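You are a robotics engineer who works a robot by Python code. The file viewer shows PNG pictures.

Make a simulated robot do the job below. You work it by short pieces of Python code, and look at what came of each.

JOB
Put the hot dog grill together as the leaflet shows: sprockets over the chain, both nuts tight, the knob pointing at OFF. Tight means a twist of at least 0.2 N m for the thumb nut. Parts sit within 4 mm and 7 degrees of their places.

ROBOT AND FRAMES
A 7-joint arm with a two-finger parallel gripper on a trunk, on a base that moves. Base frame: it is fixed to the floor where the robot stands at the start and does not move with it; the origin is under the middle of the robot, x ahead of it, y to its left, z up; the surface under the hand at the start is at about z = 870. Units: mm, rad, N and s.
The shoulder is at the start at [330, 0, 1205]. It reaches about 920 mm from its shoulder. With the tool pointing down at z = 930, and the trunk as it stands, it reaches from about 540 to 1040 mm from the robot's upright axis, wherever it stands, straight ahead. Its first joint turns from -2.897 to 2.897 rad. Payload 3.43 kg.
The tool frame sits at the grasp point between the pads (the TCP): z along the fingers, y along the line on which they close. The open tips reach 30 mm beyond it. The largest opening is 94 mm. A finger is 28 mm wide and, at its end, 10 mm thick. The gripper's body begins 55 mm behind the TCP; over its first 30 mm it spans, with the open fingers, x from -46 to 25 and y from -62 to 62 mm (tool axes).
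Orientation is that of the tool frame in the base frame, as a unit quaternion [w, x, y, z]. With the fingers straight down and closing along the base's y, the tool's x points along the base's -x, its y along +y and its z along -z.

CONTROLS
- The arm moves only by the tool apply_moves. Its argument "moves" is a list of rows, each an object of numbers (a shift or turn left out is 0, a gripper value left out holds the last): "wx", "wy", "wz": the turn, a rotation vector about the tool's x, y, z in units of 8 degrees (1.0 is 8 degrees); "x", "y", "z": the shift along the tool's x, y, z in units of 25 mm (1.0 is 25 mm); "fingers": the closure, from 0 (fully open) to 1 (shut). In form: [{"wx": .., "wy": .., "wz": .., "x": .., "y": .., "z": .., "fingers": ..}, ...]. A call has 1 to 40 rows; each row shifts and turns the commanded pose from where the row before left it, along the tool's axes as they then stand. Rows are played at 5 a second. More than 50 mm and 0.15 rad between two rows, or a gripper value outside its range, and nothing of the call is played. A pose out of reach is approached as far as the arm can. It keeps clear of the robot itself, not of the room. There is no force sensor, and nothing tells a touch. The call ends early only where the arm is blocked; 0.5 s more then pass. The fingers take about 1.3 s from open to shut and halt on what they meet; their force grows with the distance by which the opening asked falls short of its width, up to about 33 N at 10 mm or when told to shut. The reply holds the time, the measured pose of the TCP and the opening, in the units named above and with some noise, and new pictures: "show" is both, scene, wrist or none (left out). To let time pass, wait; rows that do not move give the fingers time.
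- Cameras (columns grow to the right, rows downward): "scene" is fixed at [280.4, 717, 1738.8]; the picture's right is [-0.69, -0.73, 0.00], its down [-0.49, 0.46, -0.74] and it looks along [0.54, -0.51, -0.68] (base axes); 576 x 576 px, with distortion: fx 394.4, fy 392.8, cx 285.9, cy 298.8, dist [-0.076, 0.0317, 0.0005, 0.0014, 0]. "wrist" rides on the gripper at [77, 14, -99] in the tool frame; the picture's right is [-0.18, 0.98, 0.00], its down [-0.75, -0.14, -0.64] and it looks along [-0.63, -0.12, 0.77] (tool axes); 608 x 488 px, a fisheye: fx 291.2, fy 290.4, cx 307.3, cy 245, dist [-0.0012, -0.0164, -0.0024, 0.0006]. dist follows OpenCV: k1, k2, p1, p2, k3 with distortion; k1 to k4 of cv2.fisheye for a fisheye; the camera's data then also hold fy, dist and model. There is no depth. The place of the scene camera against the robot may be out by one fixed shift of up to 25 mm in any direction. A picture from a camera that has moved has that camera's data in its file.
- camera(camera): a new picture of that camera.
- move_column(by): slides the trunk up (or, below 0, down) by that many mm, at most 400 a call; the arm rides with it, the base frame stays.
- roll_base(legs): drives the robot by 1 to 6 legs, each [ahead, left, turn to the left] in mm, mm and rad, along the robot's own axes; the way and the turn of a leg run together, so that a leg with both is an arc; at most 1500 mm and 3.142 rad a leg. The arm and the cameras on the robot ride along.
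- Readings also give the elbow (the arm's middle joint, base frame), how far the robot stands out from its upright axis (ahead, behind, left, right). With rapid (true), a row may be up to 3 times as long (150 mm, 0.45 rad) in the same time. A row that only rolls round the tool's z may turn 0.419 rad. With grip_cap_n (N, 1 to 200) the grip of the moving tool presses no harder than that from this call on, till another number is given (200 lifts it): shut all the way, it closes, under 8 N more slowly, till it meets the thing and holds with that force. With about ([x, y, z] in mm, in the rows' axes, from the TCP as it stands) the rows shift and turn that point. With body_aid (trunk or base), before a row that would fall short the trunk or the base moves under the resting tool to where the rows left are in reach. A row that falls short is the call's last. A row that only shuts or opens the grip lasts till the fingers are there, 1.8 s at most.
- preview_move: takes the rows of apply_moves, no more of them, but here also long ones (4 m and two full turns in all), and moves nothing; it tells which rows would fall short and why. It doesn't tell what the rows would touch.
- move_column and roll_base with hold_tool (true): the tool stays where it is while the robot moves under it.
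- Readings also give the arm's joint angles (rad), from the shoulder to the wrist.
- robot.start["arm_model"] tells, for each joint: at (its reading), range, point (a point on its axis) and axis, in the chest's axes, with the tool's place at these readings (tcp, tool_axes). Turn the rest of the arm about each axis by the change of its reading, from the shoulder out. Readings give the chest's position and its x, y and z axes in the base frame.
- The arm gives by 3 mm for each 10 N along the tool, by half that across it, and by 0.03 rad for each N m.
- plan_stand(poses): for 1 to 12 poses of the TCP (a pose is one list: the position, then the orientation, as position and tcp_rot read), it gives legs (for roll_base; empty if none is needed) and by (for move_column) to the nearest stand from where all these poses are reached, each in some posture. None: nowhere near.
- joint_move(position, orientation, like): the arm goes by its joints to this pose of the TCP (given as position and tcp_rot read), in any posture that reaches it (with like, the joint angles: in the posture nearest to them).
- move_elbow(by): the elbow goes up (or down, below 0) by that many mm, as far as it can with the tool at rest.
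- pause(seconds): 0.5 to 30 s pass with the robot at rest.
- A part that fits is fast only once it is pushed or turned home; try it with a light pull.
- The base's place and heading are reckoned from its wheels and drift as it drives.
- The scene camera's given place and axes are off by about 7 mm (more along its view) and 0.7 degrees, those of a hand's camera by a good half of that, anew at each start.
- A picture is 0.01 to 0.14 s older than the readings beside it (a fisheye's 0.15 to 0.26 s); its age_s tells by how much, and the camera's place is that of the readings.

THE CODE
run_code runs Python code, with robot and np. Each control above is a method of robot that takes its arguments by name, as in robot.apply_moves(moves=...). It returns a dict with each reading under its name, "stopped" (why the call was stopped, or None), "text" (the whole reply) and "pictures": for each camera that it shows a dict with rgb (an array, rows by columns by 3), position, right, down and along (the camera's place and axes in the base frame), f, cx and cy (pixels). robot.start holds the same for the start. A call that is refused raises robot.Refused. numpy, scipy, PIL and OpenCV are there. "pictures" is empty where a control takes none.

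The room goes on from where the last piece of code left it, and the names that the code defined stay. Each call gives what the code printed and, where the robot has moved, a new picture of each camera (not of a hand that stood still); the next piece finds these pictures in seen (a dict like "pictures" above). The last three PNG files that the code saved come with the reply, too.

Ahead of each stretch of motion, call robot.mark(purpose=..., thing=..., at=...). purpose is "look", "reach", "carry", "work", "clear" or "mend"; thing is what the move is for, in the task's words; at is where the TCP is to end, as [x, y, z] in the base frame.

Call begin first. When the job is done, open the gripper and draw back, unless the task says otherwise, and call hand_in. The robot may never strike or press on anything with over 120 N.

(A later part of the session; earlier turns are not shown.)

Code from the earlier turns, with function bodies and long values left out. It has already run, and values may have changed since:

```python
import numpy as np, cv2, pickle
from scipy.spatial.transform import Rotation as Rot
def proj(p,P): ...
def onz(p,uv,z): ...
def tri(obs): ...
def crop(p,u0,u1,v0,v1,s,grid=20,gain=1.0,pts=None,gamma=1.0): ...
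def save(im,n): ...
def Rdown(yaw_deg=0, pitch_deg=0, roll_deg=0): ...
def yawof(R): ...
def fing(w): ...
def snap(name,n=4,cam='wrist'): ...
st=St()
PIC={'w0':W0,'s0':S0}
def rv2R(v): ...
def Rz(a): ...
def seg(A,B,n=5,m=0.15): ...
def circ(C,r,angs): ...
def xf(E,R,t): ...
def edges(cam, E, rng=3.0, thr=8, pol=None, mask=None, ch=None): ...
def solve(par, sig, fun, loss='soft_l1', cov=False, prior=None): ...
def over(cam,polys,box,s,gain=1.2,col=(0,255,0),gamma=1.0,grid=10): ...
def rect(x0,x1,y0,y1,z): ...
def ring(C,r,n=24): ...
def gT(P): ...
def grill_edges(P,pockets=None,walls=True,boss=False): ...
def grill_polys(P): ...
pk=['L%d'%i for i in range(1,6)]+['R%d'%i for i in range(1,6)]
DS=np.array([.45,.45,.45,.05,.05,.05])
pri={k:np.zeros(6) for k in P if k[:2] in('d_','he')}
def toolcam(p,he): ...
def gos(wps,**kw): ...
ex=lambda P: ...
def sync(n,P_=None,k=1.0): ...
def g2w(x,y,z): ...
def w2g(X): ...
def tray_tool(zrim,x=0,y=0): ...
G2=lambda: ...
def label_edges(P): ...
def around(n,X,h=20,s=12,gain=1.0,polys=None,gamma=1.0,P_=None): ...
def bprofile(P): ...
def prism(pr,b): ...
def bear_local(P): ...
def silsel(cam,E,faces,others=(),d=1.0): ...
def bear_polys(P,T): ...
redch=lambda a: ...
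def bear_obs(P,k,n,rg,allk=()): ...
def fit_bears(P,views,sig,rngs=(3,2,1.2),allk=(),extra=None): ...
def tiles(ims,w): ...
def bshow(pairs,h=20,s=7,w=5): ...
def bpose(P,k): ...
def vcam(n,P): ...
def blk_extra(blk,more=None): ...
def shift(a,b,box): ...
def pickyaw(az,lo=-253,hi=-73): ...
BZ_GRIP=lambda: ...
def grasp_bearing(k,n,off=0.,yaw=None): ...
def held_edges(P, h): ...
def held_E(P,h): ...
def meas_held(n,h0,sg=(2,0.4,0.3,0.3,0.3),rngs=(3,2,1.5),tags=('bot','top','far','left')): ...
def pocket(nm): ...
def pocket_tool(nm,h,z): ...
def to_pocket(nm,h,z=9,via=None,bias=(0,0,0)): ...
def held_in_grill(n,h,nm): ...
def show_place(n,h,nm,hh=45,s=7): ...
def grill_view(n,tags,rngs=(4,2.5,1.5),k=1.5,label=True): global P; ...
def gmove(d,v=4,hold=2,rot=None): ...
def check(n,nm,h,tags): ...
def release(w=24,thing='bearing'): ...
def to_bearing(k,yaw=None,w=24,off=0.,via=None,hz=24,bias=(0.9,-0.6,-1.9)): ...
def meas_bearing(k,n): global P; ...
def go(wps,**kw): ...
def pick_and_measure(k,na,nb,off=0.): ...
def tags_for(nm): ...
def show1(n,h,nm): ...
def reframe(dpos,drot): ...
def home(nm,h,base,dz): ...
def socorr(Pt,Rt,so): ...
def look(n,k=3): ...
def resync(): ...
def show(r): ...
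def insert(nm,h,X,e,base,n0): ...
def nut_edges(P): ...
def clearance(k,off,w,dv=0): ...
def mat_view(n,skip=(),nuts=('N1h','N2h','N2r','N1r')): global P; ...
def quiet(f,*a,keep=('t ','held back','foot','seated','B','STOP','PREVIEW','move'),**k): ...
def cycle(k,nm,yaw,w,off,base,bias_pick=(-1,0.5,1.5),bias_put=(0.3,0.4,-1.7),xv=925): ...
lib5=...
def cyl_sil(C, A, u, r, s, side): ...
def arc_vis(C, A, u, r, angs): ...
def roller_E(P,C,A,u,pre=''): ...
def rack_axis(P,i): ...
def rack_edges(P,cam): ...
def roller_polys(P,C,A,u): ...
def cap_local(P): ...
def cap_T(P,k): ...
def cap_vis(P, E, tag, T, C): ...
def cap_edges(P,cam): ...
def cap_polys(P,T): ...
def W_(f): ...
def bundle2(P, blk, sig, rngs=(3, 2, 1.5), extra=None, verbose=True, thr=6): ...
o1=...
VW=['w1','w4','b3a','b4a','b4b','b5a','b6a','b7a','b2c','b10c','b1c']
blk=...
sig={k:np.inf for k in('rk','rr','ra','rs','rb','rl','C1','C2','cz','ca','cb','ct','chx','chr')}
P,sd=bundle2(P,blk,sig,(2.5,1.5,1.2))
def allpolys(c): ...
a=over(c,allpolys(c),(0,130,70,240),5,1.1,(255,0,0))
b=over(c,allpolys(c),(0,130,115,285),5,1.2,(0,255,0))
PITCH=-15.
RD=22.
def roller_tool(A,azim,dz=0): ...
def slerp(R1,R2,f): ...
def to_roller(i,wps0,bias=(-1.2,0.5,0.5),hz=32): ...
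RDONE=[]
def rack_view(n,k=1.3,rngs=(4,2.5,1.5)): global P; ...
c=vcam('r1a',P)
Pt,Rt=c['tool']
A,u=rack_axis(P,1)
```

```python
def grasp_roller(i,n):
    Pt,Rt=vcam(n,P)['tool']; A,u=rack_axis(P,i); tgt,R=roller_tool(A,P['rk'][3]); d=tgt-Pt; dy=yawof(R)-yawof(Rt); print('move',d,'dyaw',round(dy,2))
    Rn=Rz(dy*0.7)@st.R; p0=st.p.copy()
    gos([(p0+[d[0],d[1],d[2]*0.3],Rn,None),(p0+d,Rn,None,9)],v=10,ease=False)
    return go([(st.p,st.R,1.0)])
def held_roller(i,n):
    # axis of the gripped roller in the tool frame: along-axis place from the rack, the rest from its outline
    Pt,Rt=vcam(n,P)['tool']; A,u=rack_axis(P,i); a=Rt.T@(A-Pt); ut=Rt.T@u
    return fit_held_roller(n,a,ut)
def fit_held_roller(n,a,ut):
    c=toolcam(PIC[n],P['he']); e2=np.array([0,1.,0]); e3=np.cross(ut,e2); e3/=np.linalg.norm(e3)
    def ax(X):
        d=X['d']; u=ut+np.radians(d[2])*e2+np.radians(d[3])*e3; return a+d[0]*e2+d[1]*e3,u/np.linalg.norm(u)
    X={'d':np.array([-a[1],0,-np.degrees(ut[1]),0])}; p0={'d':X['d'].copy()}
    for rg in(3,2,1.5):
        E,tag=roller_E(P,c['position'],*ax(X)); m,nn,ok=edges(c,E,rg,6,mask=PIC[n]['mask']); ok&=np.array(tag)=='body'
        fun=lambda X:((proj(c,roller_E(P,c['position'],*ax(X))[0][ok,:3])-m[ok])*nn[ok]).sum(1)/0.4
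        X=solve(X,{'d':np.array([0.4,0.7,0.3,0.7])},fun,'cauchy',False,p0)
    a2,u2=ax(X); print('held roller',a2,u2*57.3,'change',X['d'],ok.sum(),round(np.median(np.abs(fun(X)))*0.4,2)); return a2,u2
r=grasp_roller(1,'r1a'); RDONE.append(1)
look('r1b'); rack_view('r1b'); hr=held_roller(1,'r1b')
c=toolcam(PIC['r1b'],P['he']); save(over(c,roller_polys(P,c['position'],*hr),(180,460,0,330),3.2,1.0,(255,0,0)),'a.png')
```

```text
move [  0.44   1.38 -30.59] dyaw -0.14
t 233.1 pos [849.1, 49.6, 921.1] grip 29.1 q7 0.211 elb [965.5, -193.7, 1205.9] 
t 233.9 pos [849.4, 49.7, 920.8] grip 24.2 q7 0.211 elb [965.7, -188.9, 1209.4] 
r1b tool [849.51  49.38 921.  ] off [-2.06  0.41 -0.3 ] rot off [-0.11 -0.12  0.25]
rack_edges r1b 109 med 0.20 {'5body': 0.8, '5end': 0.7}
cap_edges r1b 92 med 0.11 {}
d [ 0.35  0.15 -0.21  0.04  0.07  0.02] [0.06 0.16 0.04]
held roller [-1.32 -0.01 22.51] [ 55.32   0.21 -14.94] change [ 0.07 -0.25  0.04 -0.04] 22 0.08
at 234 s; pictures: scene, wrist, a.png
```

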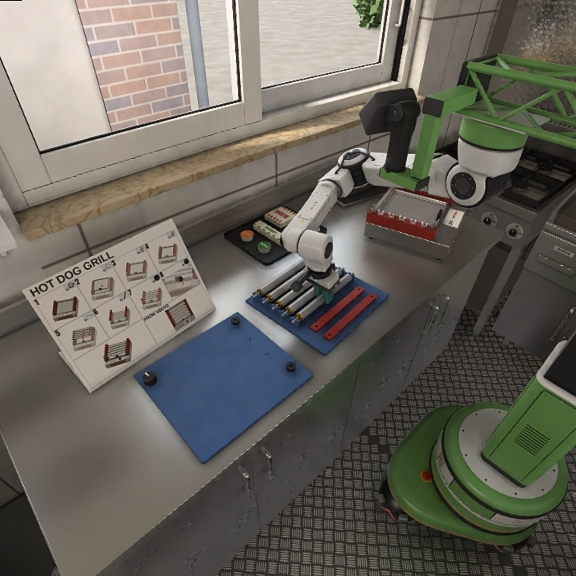

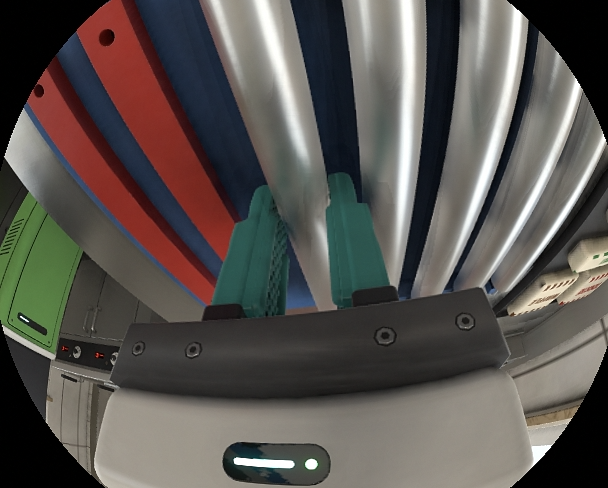

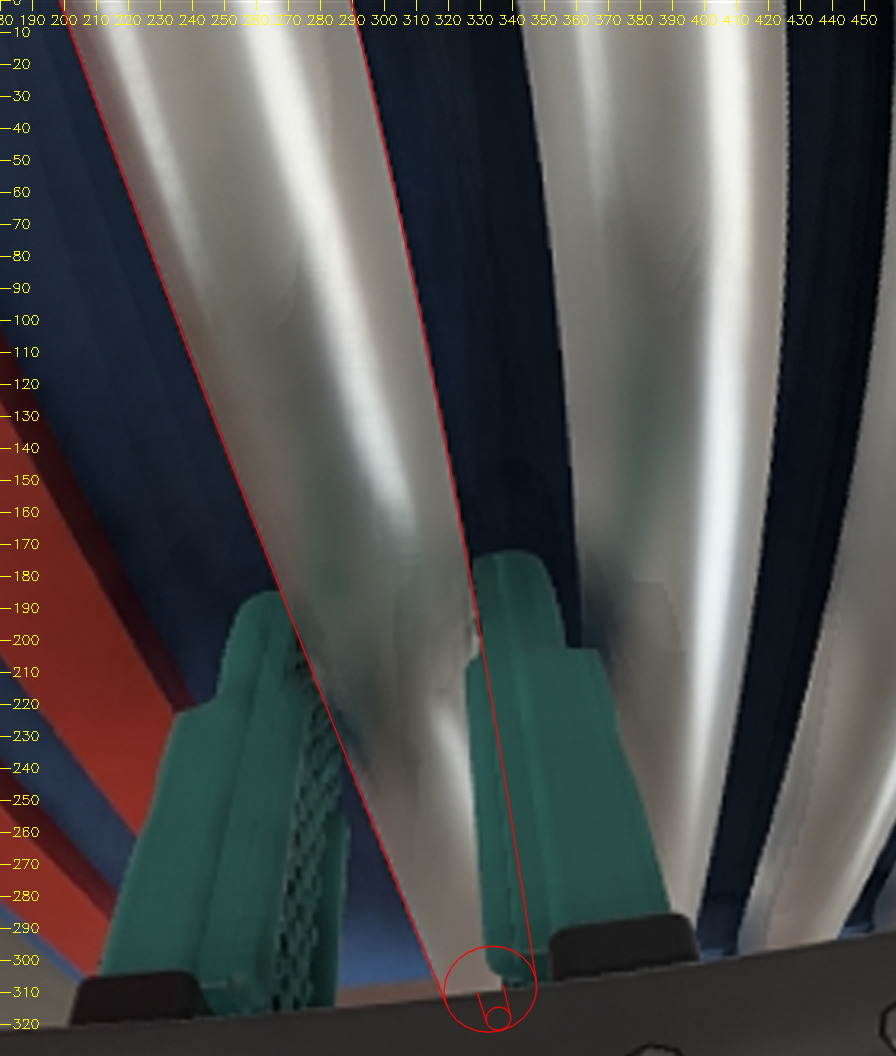

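```python
def slot_tool(i,hr,z,y=0.3):
    a,u=hr; R0_=Rdown(P['g'][3]-90,PITCH); uw=Rz(P['g'][3])[:,1]
    v=np.cross(R0_@u,uw); R=Rot.from_rotvec(v).as_matrix()@R0_
    return g2w((i-3)*P['pitch'],y,z)-R@a,R
def to_slot(i,hr,z=27,bias=(0,0,0)):
    tgt,R=slot_tool(i,hr,z); robot.mark(purpose='carry',thing='roller',at=slot_tool(i,hr,4)[0].round().tolist()); tgt=tgt-np.array(bias)
    xm=max(895,(tgt[0]+st.p[0])/2)
    return gos([(st.p+[0,0,16],st.R,None,14),(st.p+[0,0,50],st.R,None,30),([xm,-110,1072],slerp(st.R,R,0.35),None),([xm,-300,1082],slerp(st.R,R,0.8),None),(tgt+[4,25,45],R,None),(tgt+[0,0,14],R,None,24),(tgt,R,None,10)],hold=2)
def gbear_T(P,nm): return Rz(P['g'][3]),g2w(*pocket(nm),-9.75)
def seated_polys(P): return [l for nm in pk for l in bear_polys(P,gbear_T(P,nm))[:2]]
reframe([-0.8,0.2,-0.3],[-0.1,-0.05,0.1])
to_slot(1,hr)
look('r1c'); hr2=fit_held_roller('r1c',*hr)
c=vcam('r1c',P); Pt,Rt=c['tool']; save(over(c,grill_polys(P)+seated_polys(P)+G2()[:1]+roller_polys(P,c['position'],Rt@hr[0]+Pt,Rt@hr[1]),(100,600,0,330),3,1.0,(0,255,0)),'a.png')
```

```text
t 238.6 pos [845.0, -537.4, 1032.5] grip 24.2 q7 -1.653 elb [529.4, -551.8, 1348.1] 
r1c tool [ 843.35 -537.15 1032.48] off [ 0.29 -1.55 -0.73] rot off [ 0.02  0.07 -0.22]
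held roller [-1.35 -0.   22.4 ] [ 55.39   0.23 -14.66] change [ 0.01 -0.12  0.02  0.28] 16 0.26
at 239 s; pictures: scene, wrist, a.png
```

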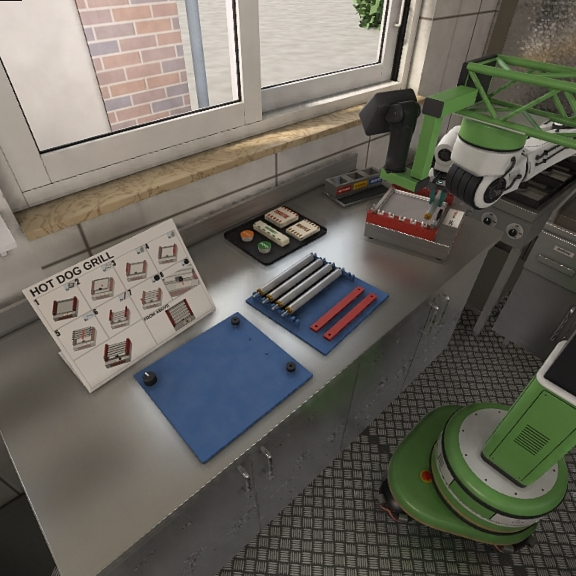

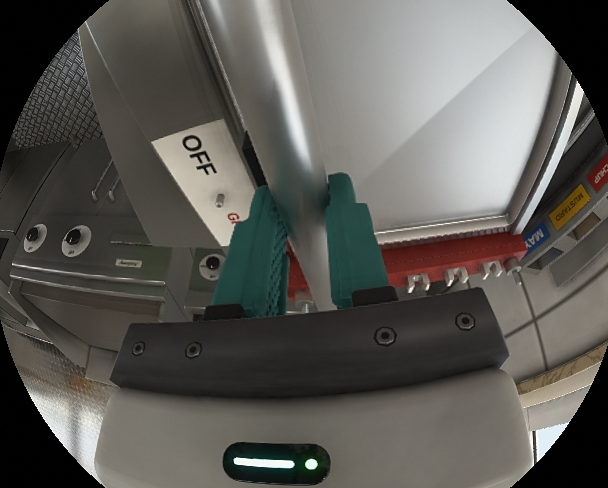

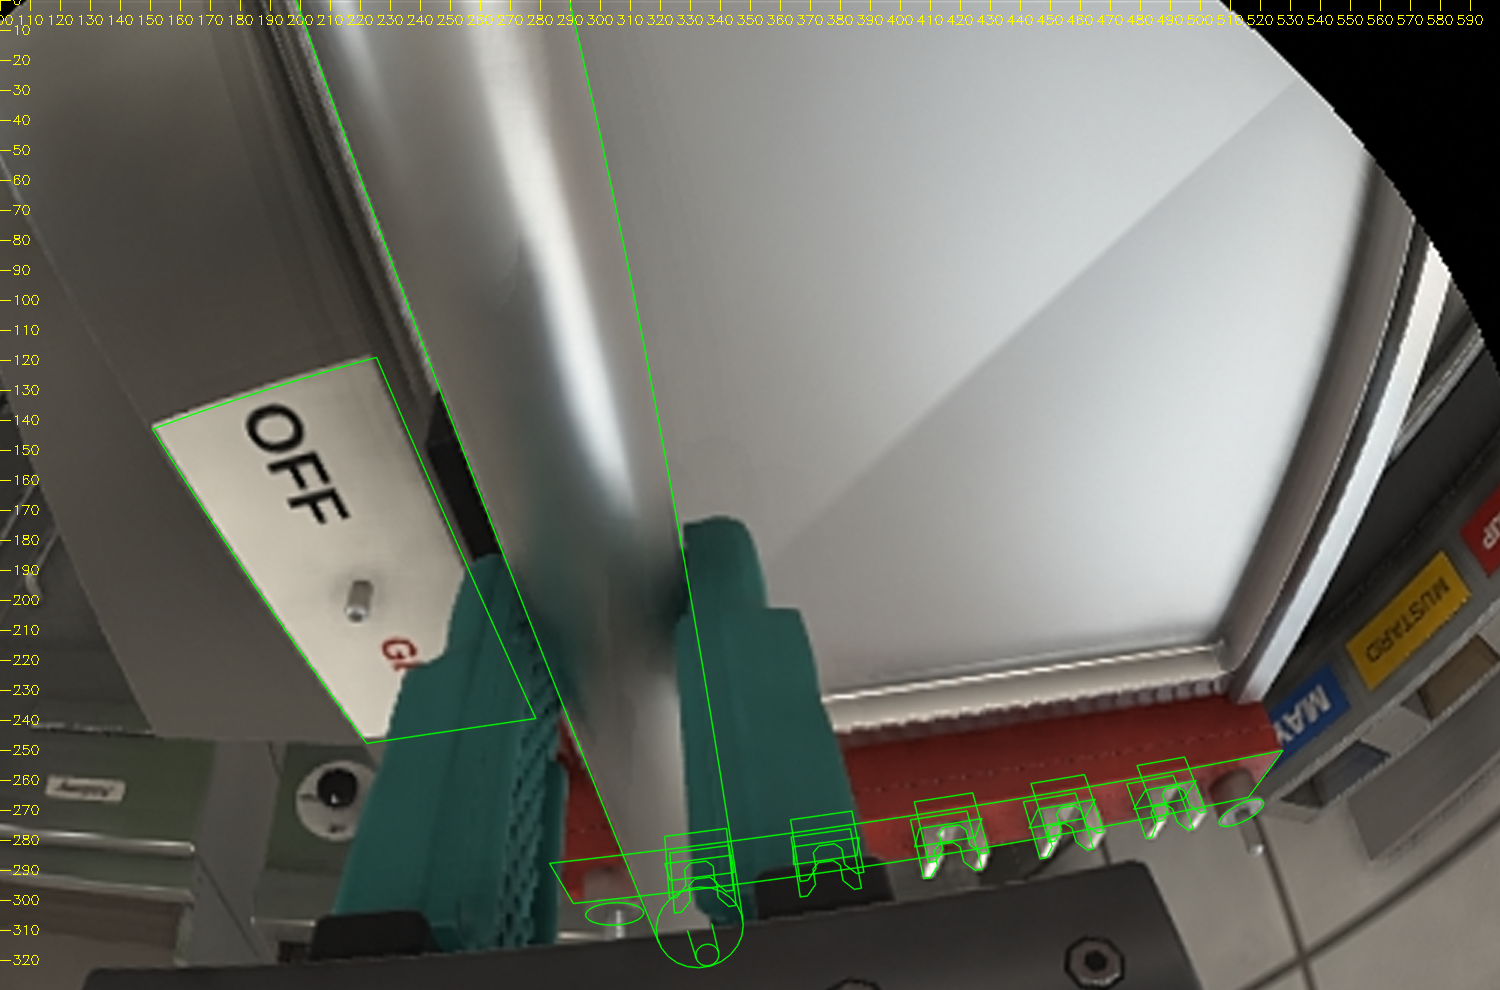

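```python
def gbear_edges(P,cam):
    E0,faces=bear_local(P); E=[];tag=[]
    for nm in pk:
        T=gbear_T(P,nm); e=xf(E0,*T); E.append(e); tag+=[nm if z>12.5 else 'x' for z in E0[:,2]]
    return np.vstack(E),np.array(tag)
def roller_view(n,extra_blk=(),label=('ll','lf','lb')):
    global P
    blk=[(W_(grill_edges),n,['wRi','wRo','eRb','eRf','bRb'],0.7,None),(W_(label_edges),n,list(label),0.6,None)]+list(extra_blk)
    P,sd=bundle2(P,blk,{'d_'+n:DS},(2.5,1.5)); print('d',P['d_'+n],sd['d_'+n][:3])
def roller_in_grill(n,hr,i):
    Pt,Rt=vcam(n,P)['tool']; A=w2g(Rt@hr[0]+Pt)-[(i-3)*P['pitch'],0,0]; u=Rz(-P['g'][3])@Rt@hr[1]
    print('roller centre',A,'left end',A+144*u,'right end',A-144*u); return A,u
def roller_step(A,u,z,y=0.3,v=6,hold=2,g=0.85):
    Rg=Rz(P['g'][3]); rot=np.degrees(np.cross(u,[0,1,0]))*0.7; d=np.array([-g*A[0],g*(y-A[1]),z-A[2]])
    Rn=Rg@rv2R(rot)@Rg.T@st.R; p0=st.p.copy()
    return gos([(p0+Rg@(d*[1,1,0.35]),Rn,None),(p0+Rg@d,Rn,None)],v=v,hold=hold,ease=False)
roller_view('r1c'); A,u=roller_in_grill('r1c',hr,1)
roller_step(A,u,15.5)
look('r1d'); roller_view('r1d'); A,u=roller_in_grill('r1d',hr,1)
Sx=snap('s_r1',3,'scene'); save(crop(Sx,350,480,170,260,9,10,1.4),'a.png')
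```

```text
<lambda> r1c 36 med 0.28 {}
<lambda> r1c 30 med 0.09 {}
d [ 0.04 -0.33  0.42 -0.    0.01  0.  ] [0.17 0.18 0.19]
roller centre [-0.3  -1.58 26.68] left end [  0.25 142.42  26.79] right end [  -0.85 -145.58   26.58]
t 239.5 pos [845.0, -534.6, 1021.4] grip 24.2 q7 -1.646 elb [529.2, -552.2, 1337.8] 
r1d tool [ 843.82 -534.62 1021.11] off [ 0.98 -0.61 -0.91] rot off [0.07 0.11 0.2 ]
<lambda> r1d 29 med 0.29 {}
<lambda> r1d 30 med 0.11 {}
d [ 0.23 -0.18  0.38 -0.01 -0.02 -0.02] [0.17 0.18 0.19]
roller centre [ 1.19  0.8  15.27] left end [  0.34 144.8   15.42] right end [   2.03 -143.19   15.13]
at 240 s; pictures: scene, wrist, a.png
```

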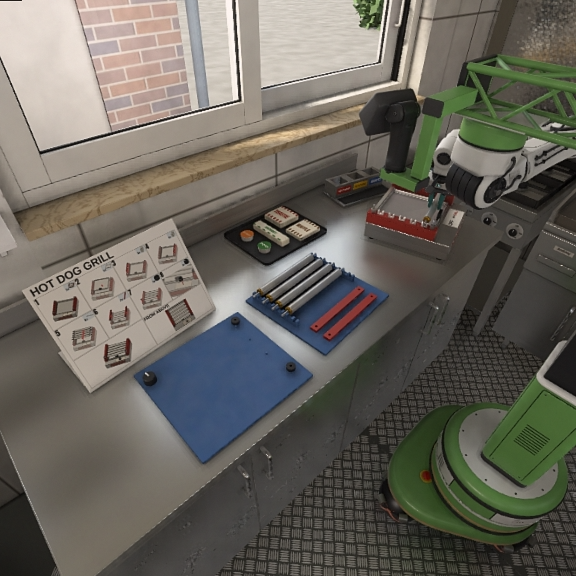

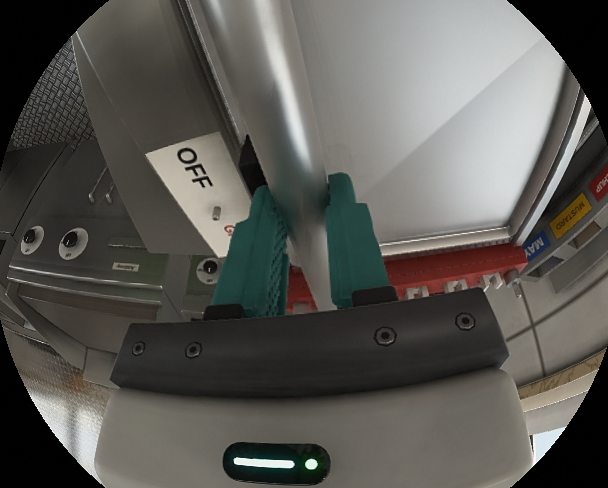

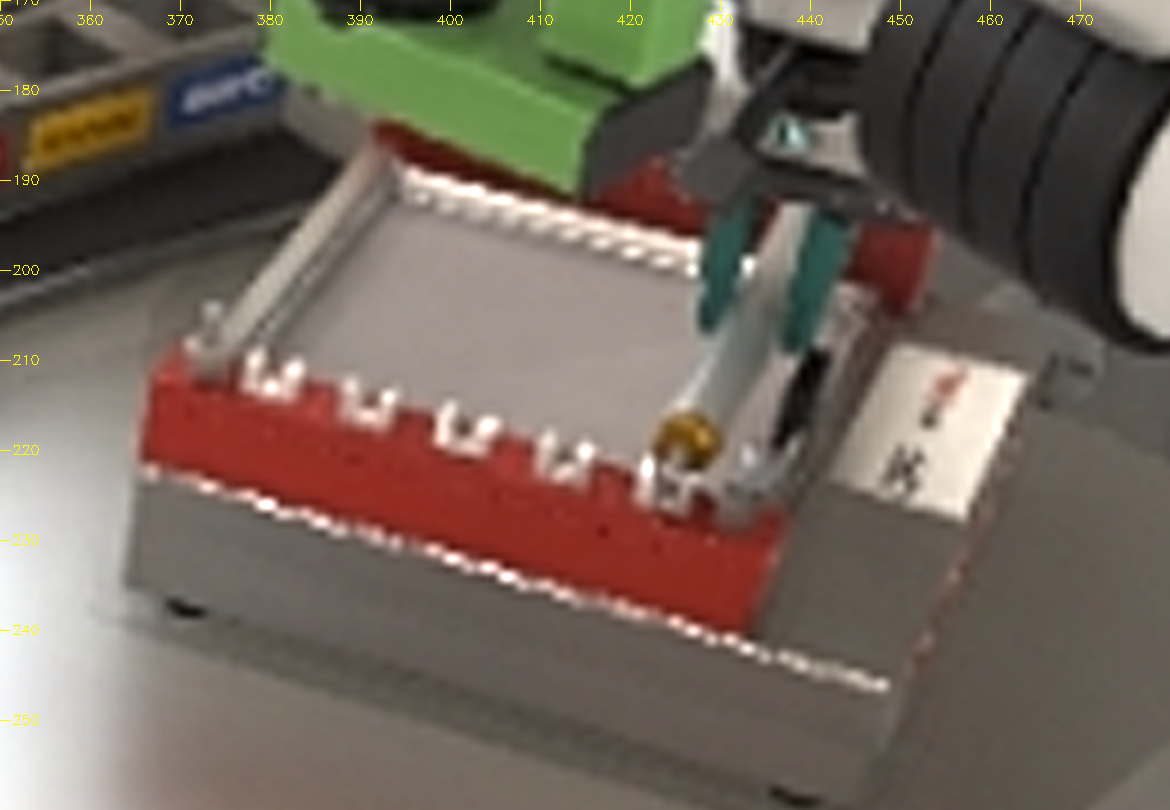

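```python
def roller_step(A,u,z,y=0.3,v=6,hold=2,g=0.75,gr=0.35):
    Rg=Rz(P['g'][3]); rot=np.degrees(np.cross(u,[0,1,0]))*gr; d=np.array([-g*A[0],g*(y-A[1]),z-A[2]])
    Rn=Rg@rv2R(rot)@Rg.T@st.R; p0=st.p.copy()
    return gos([(p0+Rg@(d*[1,1,0.25]),Rn,None),(p0+Rg@d,Rn,None)],v=v,hold=hold,ease=False)
roller_step(A,u,3.8,v=4)
look('r1e'); roller_view('r1e'); hr2=fit_held_roller('r1e',*hr); A,u=roller_in_grill('r1e',hr,1)
Sx=snap('s_r1',3,'scene'); save(crop(Sx,390,470,190,250,10,10,1.4),'a.png')
```

```text
t 240.6 pos [843.3, -535.0, 1012.5] grip 24.2 q7 -1.641 elb [532.8, -550.7, 1329.6] 
r1e tool [ 841.48 -535.36 1012.04] off [-0.62 -0.73  1.48] rot off [0.04 0.14 0.04]
<lambda> r1e 27 med 0.22 {}
<lambda> r1e 29 med 0.17 {}
d [ 0.98  0.   -0.44  0.01 -0.05 -0.  ] [0.17 0.19 0.19]
held roller [-1.5   0.02 21.83] [ 55.13   0.2  -15.6 ] change [ 0.02 -0.71 -0.01 -0.69] 18 0.19
roller centre [-0.52  0.73  5.38] left end [ -0.7  144.73   5.45] right end [  -0.35 -143.27    5.3 ]
at 241 s; pictures: scene, wrist, a.png
```

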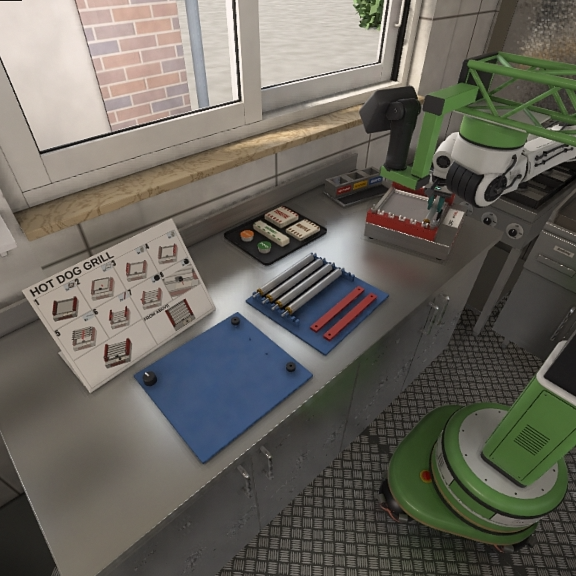

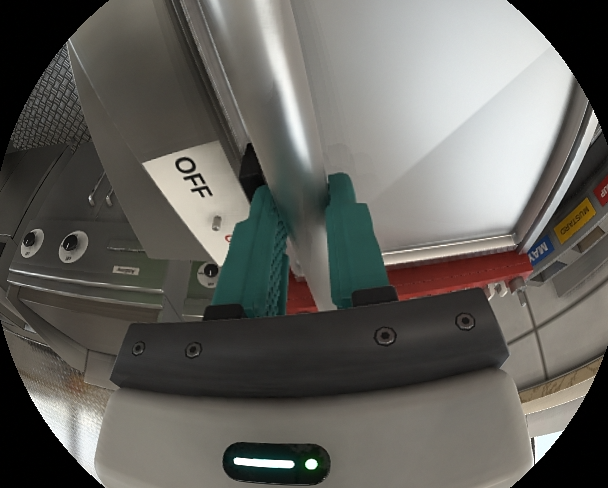

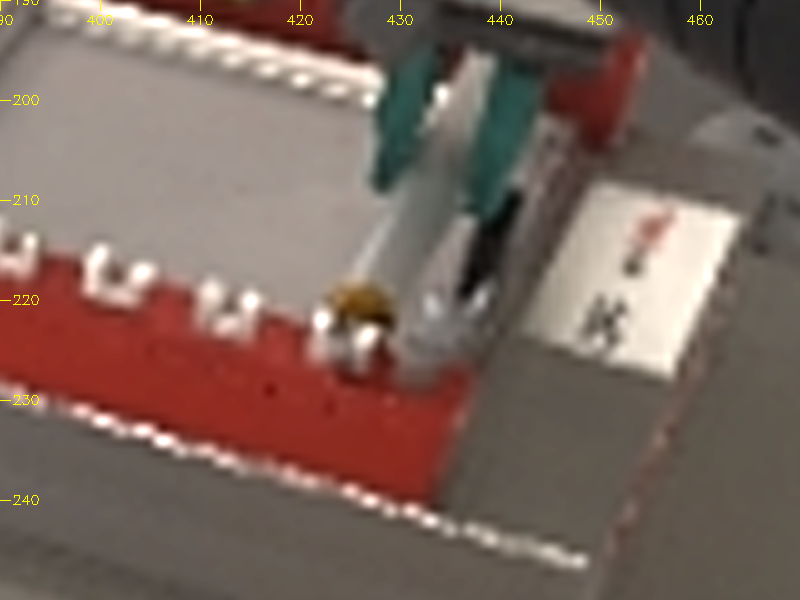

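```python
release(29.5,'roller')
gos([(st.p+[0,0,18],st.R,None,14),(st.p+[5,15,62],st.R,None)],v=26,hold=2)
look('r1f')
P['gr']=np.tile([0,0,5.5,0,0.],(5,1))
def groller_axis(P,i):
    x,y,z,a,b=P['gr'][i-1]; u=np.array([np.radians(a),1,np.radians(b)]); R,t=gT(P)
    return R@np.array([(i-3)*P['pitch']+x,y,z])+t,R@u/np.linalg.norm(u)
def groller_edges(P,cam):
    E=[];tag=[]
    for i in range(1,6):
        e,t=roller_E(P,cam['position'],*groller_axis(P,i),pre=str(i)); E.append(e); tag+=t
    return np.vstack(E),np.array(tag)
roller_view('r1f')
P,sd=bundle2(P,[(groller_edges,'r1f',['1body','1end'],0.6,None)],{'gr':np.tile([1,1,2,.4,.6],(5,1))},(3,2,1.5)); print(P['gr'][0],sd['gr'][0])
c=vcam('r1f',P); save(over(c,grill_polys(P)+seated_polys(P)+roller_polys(P,c['position'],*groller_axis(P,1)),(200,540,130,310),4.2,1.1,(0,255,0)),'a.png')
```

```text
t 241.4 pos [843.7, -534.8, 1012.4] grip 29.1 q7 -1.641 elb [530.9, -553.3, 1328.7] 
t 243.2 pos [849.3, -520.2, 1072.6] grip 29.2 q7 -1.628 elb [528.7, -549.4, 1371.3] 
r1f tool [ 848.13 -520.52 1072.91] off [ 1.03 -0.89  0.36] rot off [0.09 0.18 0.06]
<lambda> r1f 35 med 0.26 {}
<lambda> r1f 32 med 0.11 {}
d [ 0.93 -0.51 -0.33 -0.   -0.02 -0.  ] [0.19 0.2  0.21]
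groller_edges r1f 38 med 0.18 {}
[-0.18  1.13  7.02  0.02  1.03] [0.13 0.93 0.61 0.08 0.31]
at 243 s; pictures: scene, wrist, a.png
```

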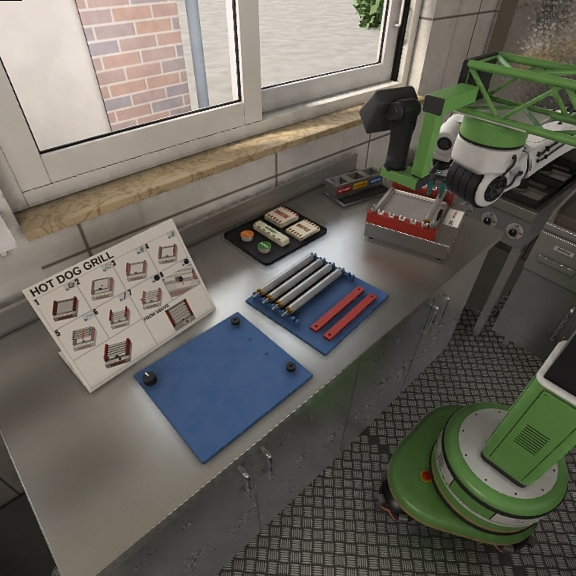

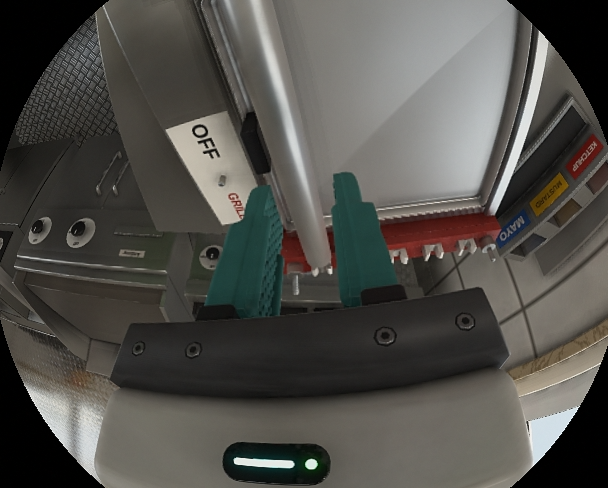

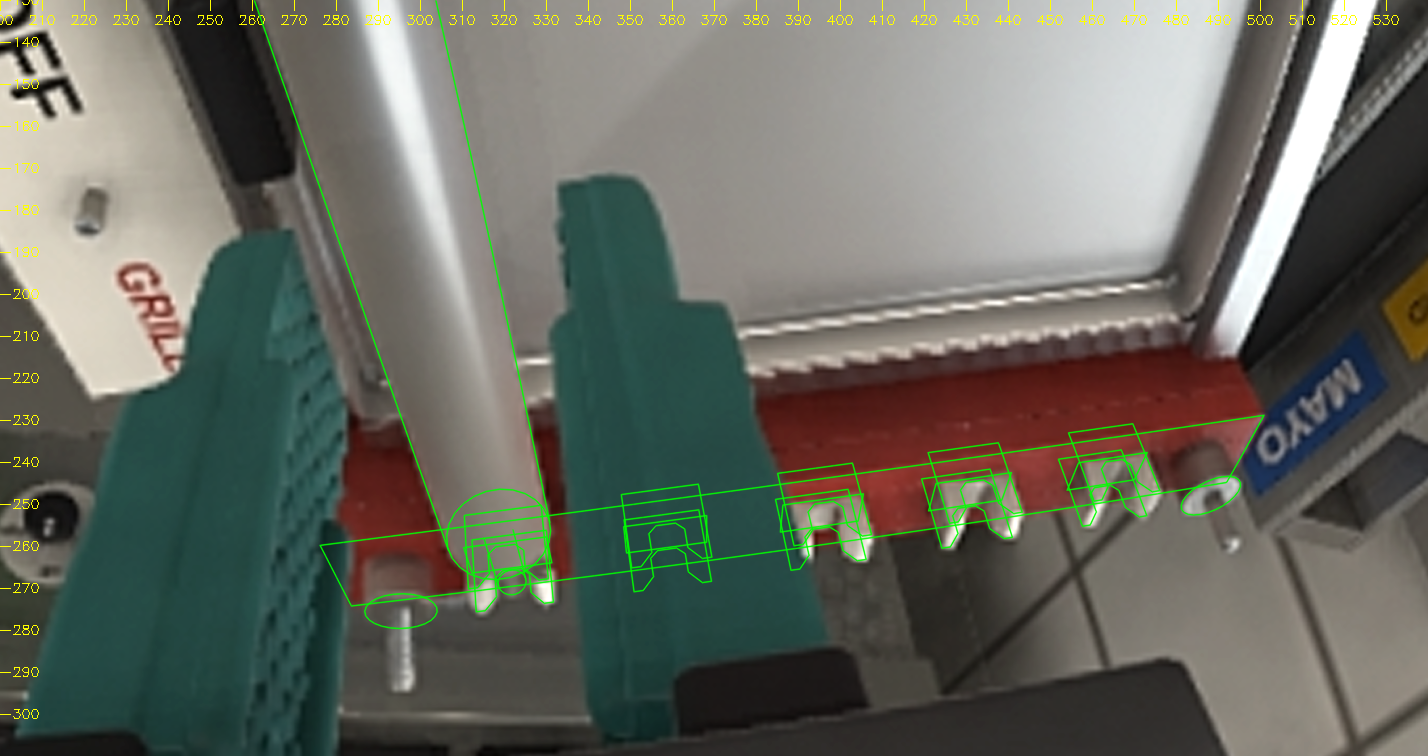

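```python
A,u=rack_axis(P,2); tgt,R=roller_tool(A,P['rk'][3]); robot.mark(purpose='reach',thing='roller',at=tgt.round().tolist())
gos([(g2w(-45,125,92),slerp(st.R,R,0.15),None)],hold=2)
look('r1g')
P,sd=bundle2(P,[(W_(grill_edges),'r1g',['wLi','wLo','eLb','eLf','bLb','bLf','wRi'],0.6,None),(W_(label_edges),'r1g',['ll','lf','lr'],0.7,None)],{'d_r1g':DS},(2.5,1.5)); print(P['d_r1g'])
P['gr'][0]=[0,0.5,5.5,0,0]
c=vcam('r1g',P); X=g2w(-80,138,5)
save(np.hstack([around(c,X,50,7,1.2,pl) for pl in(None,grill_polys(P)[5:8]+roller_polys(P,c['position'],*groller_axis(P,1)))]),'a.png')
```

```text
t 244.5 pos [843.2, -412.3, 1077.4] grip 29.2 q7 -1.213 elb [580.1, -556.2, 1372.8] 
r1g tool [ 841.27 -413.92 1077.39] off [-0.69 -0.95  0.57] rot off [-0.15  0.08  0.18]
<lambda> r1g 67 med 0.33 {}
<lambda> r1g 18 med 0.14 {}
[ 0.79 -0.82 -0.03 -0.05 -0.02  0.06]
at 245 s; pictures: scene, wrist, a.png
```

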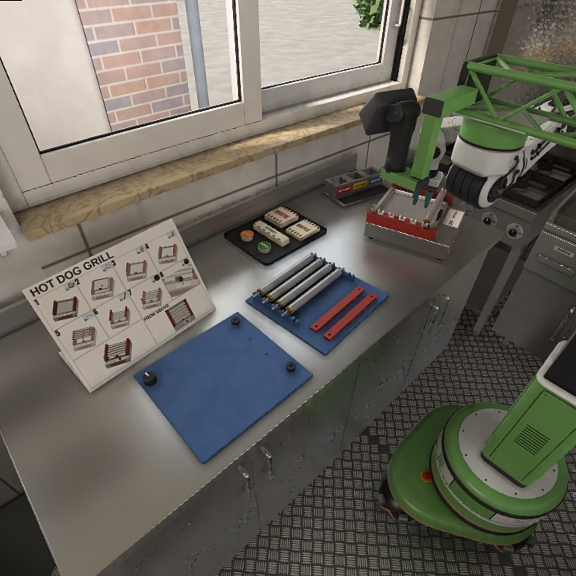

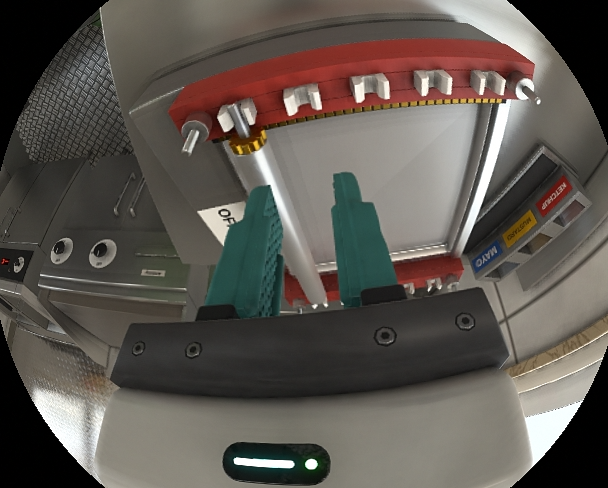

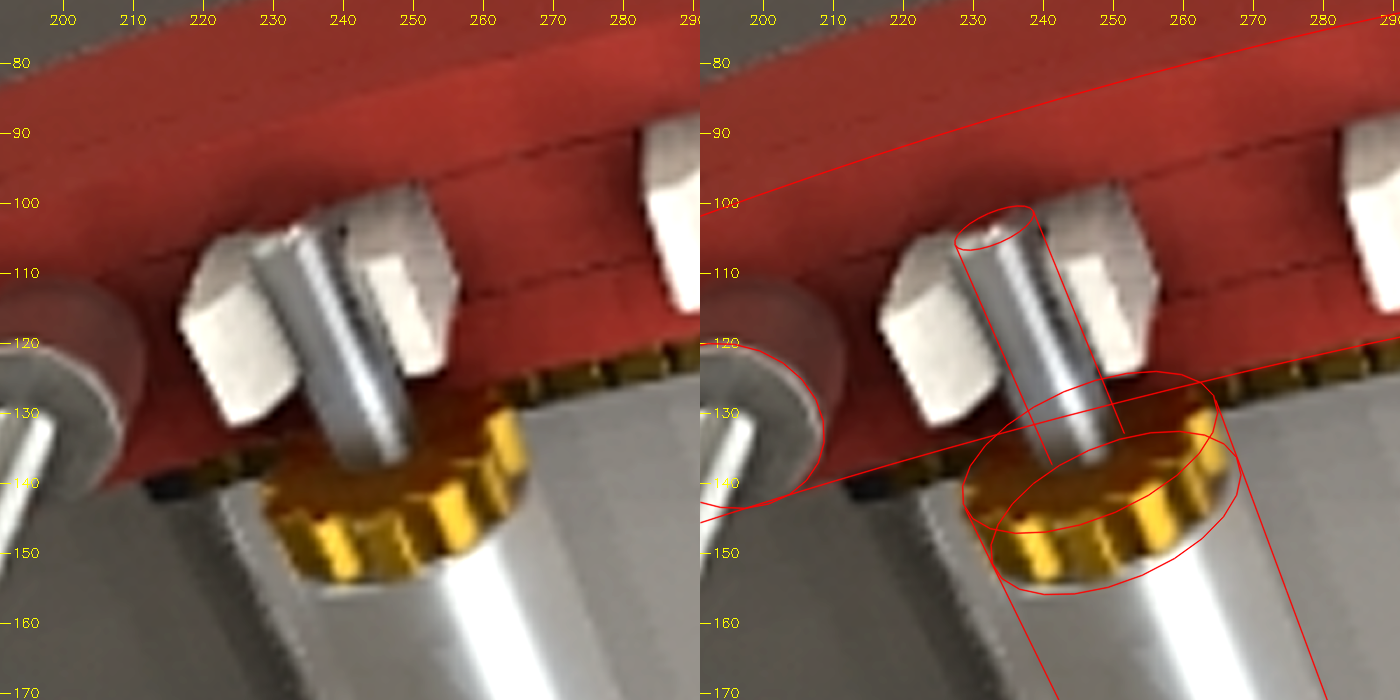

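```python
PLACED=[1]
def roller_view(n,label=('ll','lf')):
    global P
    blk=[(W_(grill_edges),n,['wRi','wRo','eRb','eRf','bRb'],0.7,None),(W_(label_edges),n,list(label),0.6,None)]
    P,sd=bundle2(P,blk,{'d_'+n:DS},(2.5,1.5)); print('d',P['d_'+n],sd['d_'+n][:3])
def fetch_roller(i,wps0,bias_put=(0.5,-1.0,-0.4)):
    to_roller(i,wps0,bias=(-1.0,0.0,-0.3),hz=30); n='r%da'%i; look(n); rack_view(n)
    Pt,Rt=vcam(n,P)['tool']; A,u=rack_axis(P,i); a=Rt.T@(A-Pt); print('axis in tool',a); assert abs(a[1])<4
    r=grasp_roller(i,n); assert 23<r['grip_width']<25.5; RDONE.append(i)
    n='r%db'%i; look(n); rack_view(n); hr=held_roller(i,n)
    to_slot(i,hr,z=22,bias=bias_put)
    n='r%dc'%i; look(n); roller_view(n); A,u=roller_in_grill(n,hr,i)
    c=vcam(n,P); Pt,Rt=c['tool']; save(over(c,grill_polys(P)+roller_polys(P,c['position'],Rt@hr[0]+Pt,Rt@hr[1])+[xf(rect(P['lx0'],P['lx1'],P['ly0'],P['ly1'],P['lz']),*gT(P))],(80,580,60,330),2.4,1.0,(0,255,0)),'a.png')
    return hr,A,u
hr,A,u=fetch_roller(2,[([895,-200,1052],0.7)])
```

```text
t 248.0 pos [890.2, 49.8, 951.4] grip 29.2 q7 0.098 elb [973.4, -205.9, 1226.4] 
r2a tool [890.11  50.05 951.45] off [-0.7  -1.32  0.76] rot off [ 0.13 -0.22  0.05]
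rack_edges r2a 146 med 0.22 {'4axR': 1.4, '5axR': 1.2}
cap_edges r2a 129 med 0.09 {}
d [ 0.12 -0.57 -0.2  -0.04  0.03  0.12] [0.06 0.24 0.05]
axis in tool [ 9.78 -0.44 51.32]
move [ -0.42   1.89 -30.86] dyaw -0.16
t 249.3 pos [887.6, 52.6, 918.0] grip 29.2 q7 0.087 elb [965.7, -198.4, 1208.8] 
t 250.6 pos [888.7, 53.0, 921.0] grip 24.2 q7 0.086 elb [966.3, -201.6, 1210.1] 
r2b tool [889.68  53.12 920.35] off [-0.71 -0.14  0.52] rot off [ 0.18 -0.2   0.11]
rack_edges r2b 85 med 0.18 {}
cap_edges r2b 124 med 0.13 {}
d [-0.05 -1.12 -0.21 -0.04  0.08  0.13] [0.06 0.34 0.05]
held roller [-0.86  0.01 21.47] [ 55.41   0.18 -14.61] change [-0.05 -0.47  0.05  0.1 ] 20 0.07
t 255.3 pos [883.1, -525.3, 1026.0] grip 24.2 q7 -1.604 elb [565.7, -558.4, 1331.7] 
r2c tool [ 881.38 -525.38 1026.36] off [ 0.37 -1.7  -1.41] rot off [ 0.18 -0.33 -0.11]
<lambda> r2c 27 med 0.33 {}
<lambda> r2c 24 med 0.07 {}
d [ 0.18 -0.8   0.39 -0.02  0.    0.01] [0.23 0.19 0.17]
roller centre [-0.28 -1.13 21.38] left end [ -0.02 142.87  21.52] right end [  -0.53 -145.13   21.23]
at 255 s; pictures: scene, wrist, a.png
```

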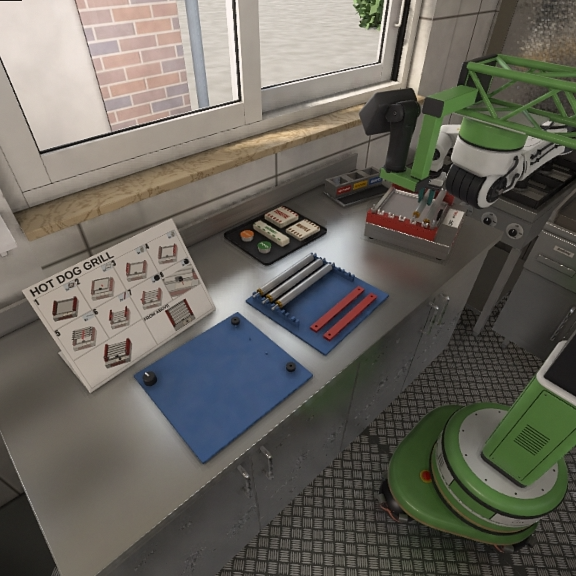

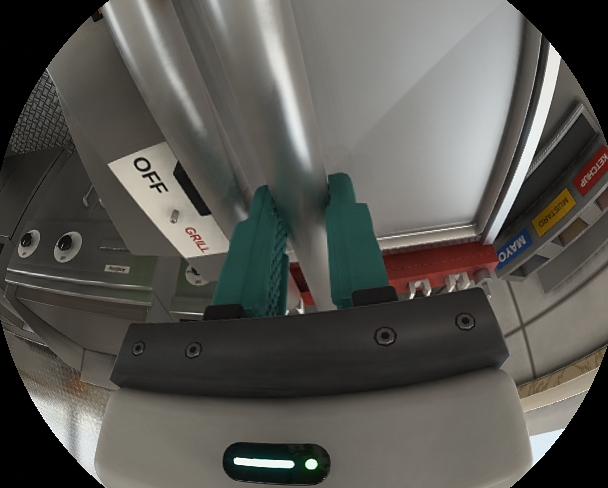

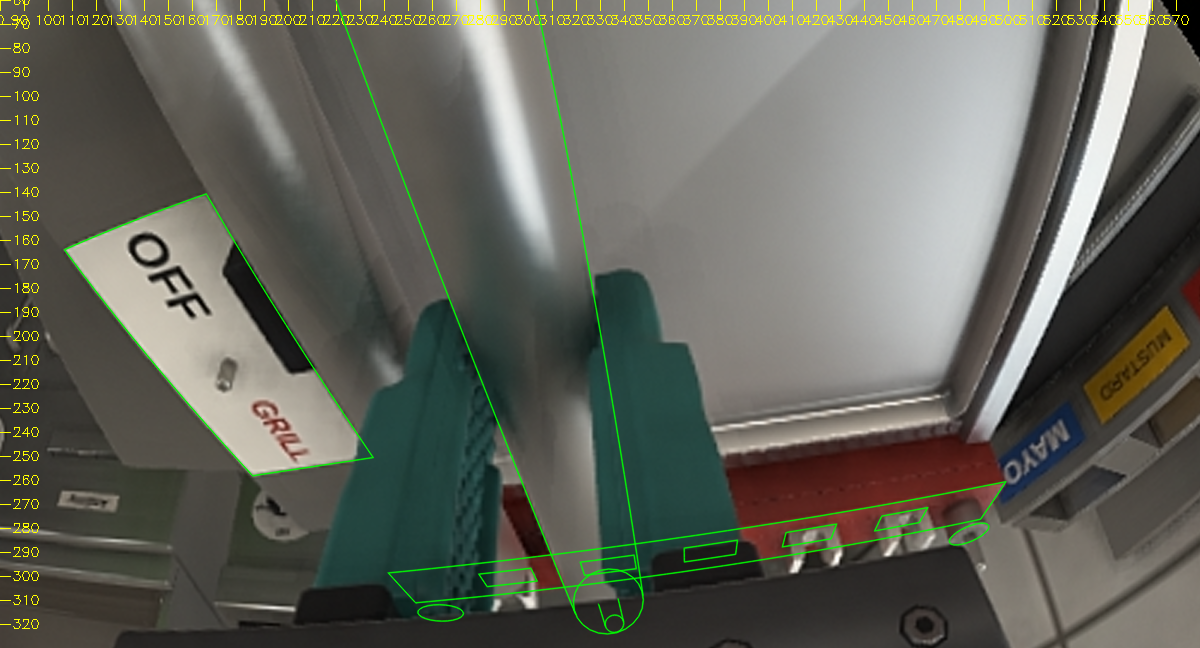

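```python
c=vcam('r2b',P); Q=dict(P); Q['d_r2b']=P['d_r2b']*[1,0,1,1,1,1]; c0=vcam('r2b',Q)
a=over(c,allpolys(c),(0,110,30,170),5,1.6,(0,255,0)); b=over(c0,allpolys(c0),(0,110,30,170),5,1.6,(0,255,0))
save(np.hstack([a,b]),'a.png')
c=vcam('r1b',P); E,tag=cap_edges(P,c)
for n in('r1a','r1b','r2a','r2b'):
    c=vcam(n,P); E,tag=cap_edges(P,c); m,nn,ok=edges(c,E,1.5,6,mask=PIC[n]['mask']); r=((proj(c,E[:,:3])-m)*nn).sum(1)
    print(n,{str(t):(int((ok&(tag==t)).sum()),round(float(np.median(r[ok&(tag==t)])),2)) for t in np.unique(tag[ok]) if 'side' not in t})
```

```text
r1a {'C2holep': (12, -0.48)}
r1b {'C2holep': (8, -0.3)}
r2a {'C1endm': (6, -0.05), 'C1holem': (12, 0.09), 'C1x': (3, -0.08)}
r2b {'C1endm': (6, -0.29), 'C1holem': (12, -0.04), 'C1x': (3, -0.32)}
at 255 s; pictures: a.png
```

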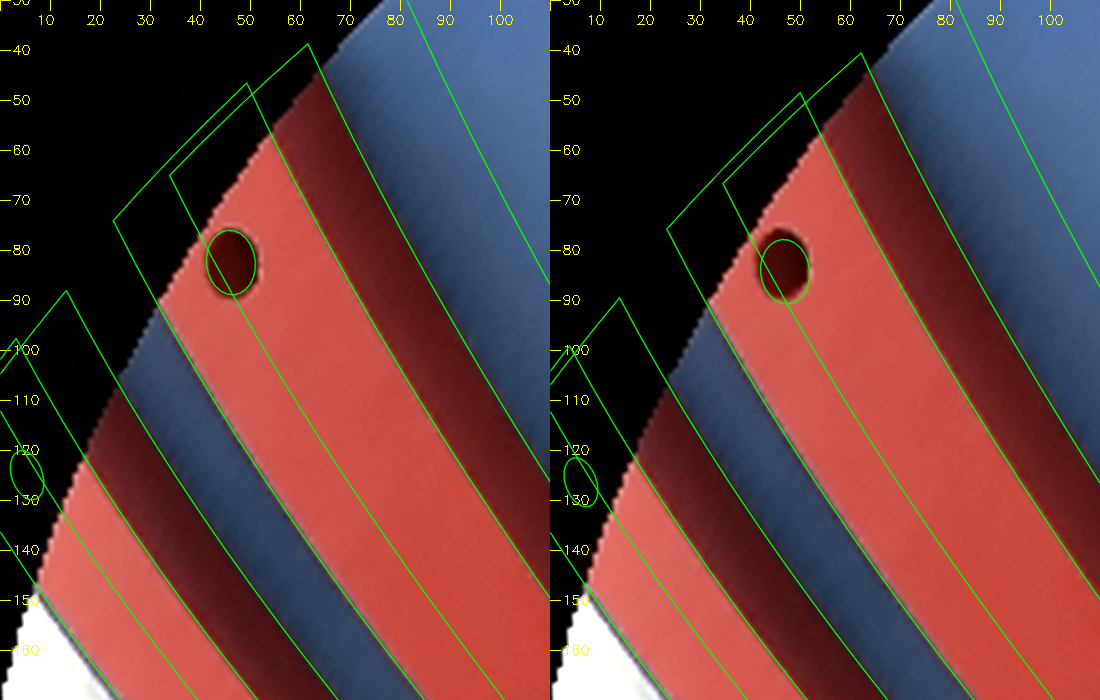

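```python
def seat_roller(i,hr,A,u):
    if abs(A[1]-0.4)>1.8 or abs(A[0])+144*abs(u[0])>3:
        roller_step(A,u,16,y=0.4); n='r%dd'%i; look(n); roller_view(n); A,u=roller_in_grill(n,hr,i)
    roller_step(A,u,4.6,y=0.4,v=5)
    n='r%de'%i; look(n); roller_view(n); hr2=fit_held_roller(n,*hr); A,u=roller_in_grill(n,hr,i)
    assert A[2]<6.8 and abs(A[2]-5.5)+144*abs(u[2])<2.5,'held up'
    PLACED.append(i); print('roller seated',i)
def up_from_slot(): return [(st.p+[0,0,18],0,14),(st.p+[0,5,60],0,30),([max(895,st.p[0]),-330,1078],0.3),([max(900,st.p[0]),-150,1045],0.8)]
KEEP=('t ','roller','held roller','axis','move','d ','PREVIEW')
quiet(seat_roller,2,hr,A,u,keep=KEEP)
release(28.2,'roller')
hr,A,u=quiet(fetch_roller,3,up_from_slot(),bias_put=(0.4,-1.9,-0.8),keep=KEEP)
```

```text
t 256.6 pos [884.0, -523.5, 1010.7] grip 24.2 q7 -1.592 elb [571.4, -562.1, 1319.8] 
r2e tool [ 881.98 -524.08 1010.58] off [ 1.11 -1.56 -0.41] rot off [ 0.01 -0.32 -0.14]
d [ 0.18 -0.49  0.21 -0.   -0.02 -0.01] [0.26 0.23 0.2 ]
held roller [-0.92  0.02 21.24] [ 55.42   0.17 -14.54] change [ 0.01 -0.24 -0.01  0.06] 17 0.11
roller centre [0.75 0.17 5.44] left end [  1.04 144.17   5.14] right end [   0.47 -143.83    5.73]
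roller seated 2
t 257.6 pos [882.6, -524.5, 1008.1] grip 28.1 q7 -1.599 elb [571.4, -562.1, 1319.8] 
t 262.1 pos [928.6, 56.1, 951.1] grip 29.3 q7 -0.035 elb [969.0, -212.7, 1217.5] 
r3a tool [929.67  55.14 951.78] off [-1.02  0.59  1.09] rot off [ 0.05 -0.23  0.41]
d [ 0.93 -0.34 -0.39 -0.07  0.15  0.01] [0.06 0.25 0.08]
axis in tool [ 7.89 -1.04 51.98]
move [ -0.91  -0.25 -31.  ] dyaw -0.41
t 263.3 pos [927.6, 53.5, 918.7] grip 29.3 q7 -0.038 elb [963.8, -211.4, 1206.2] 
t 264.1 pos [928.2, 54.8, 918.0] grip 24.0 q7 -0.04 elb [964.4, -207.5, 1201.6] 
r3b tool [929.28  54.02 918.3 ] off [-0.51 -0.28 -1.39] rot off [-0.01 -0.22  0.2 ]
d [ 0.33 -0.83  0.07  0.    0.07  0.04] [0.07 0.3  0.08]
held roller [ 0.7  -0.01 19.39] [ 55.34   0.   -14.84] change [-0.16 -0.33  0.05  0.01] 20 0.07
t 268.8 pos [922.3, -513.1, 1022.0] grip 24.0 q7 -1.553 elb [608.1, -564.1, 1327.8] 
r3c tool [ 920.1  -513.37 1022.23] off [ 0.17 -0.47 -4.3 ] rot off [-0.   -0.09  0.11]
d [ 0.71 -0.62  0.97 -0.03 -0.04  0.02] [0.26 0.23 0.18]
roller centre [ 0.75  0.91 19.48] left end [  0.4  144.91  19.31] right end [   1.09 -143.09   19.65]
at 269 s; pictures: scene, wrist, a.png
```

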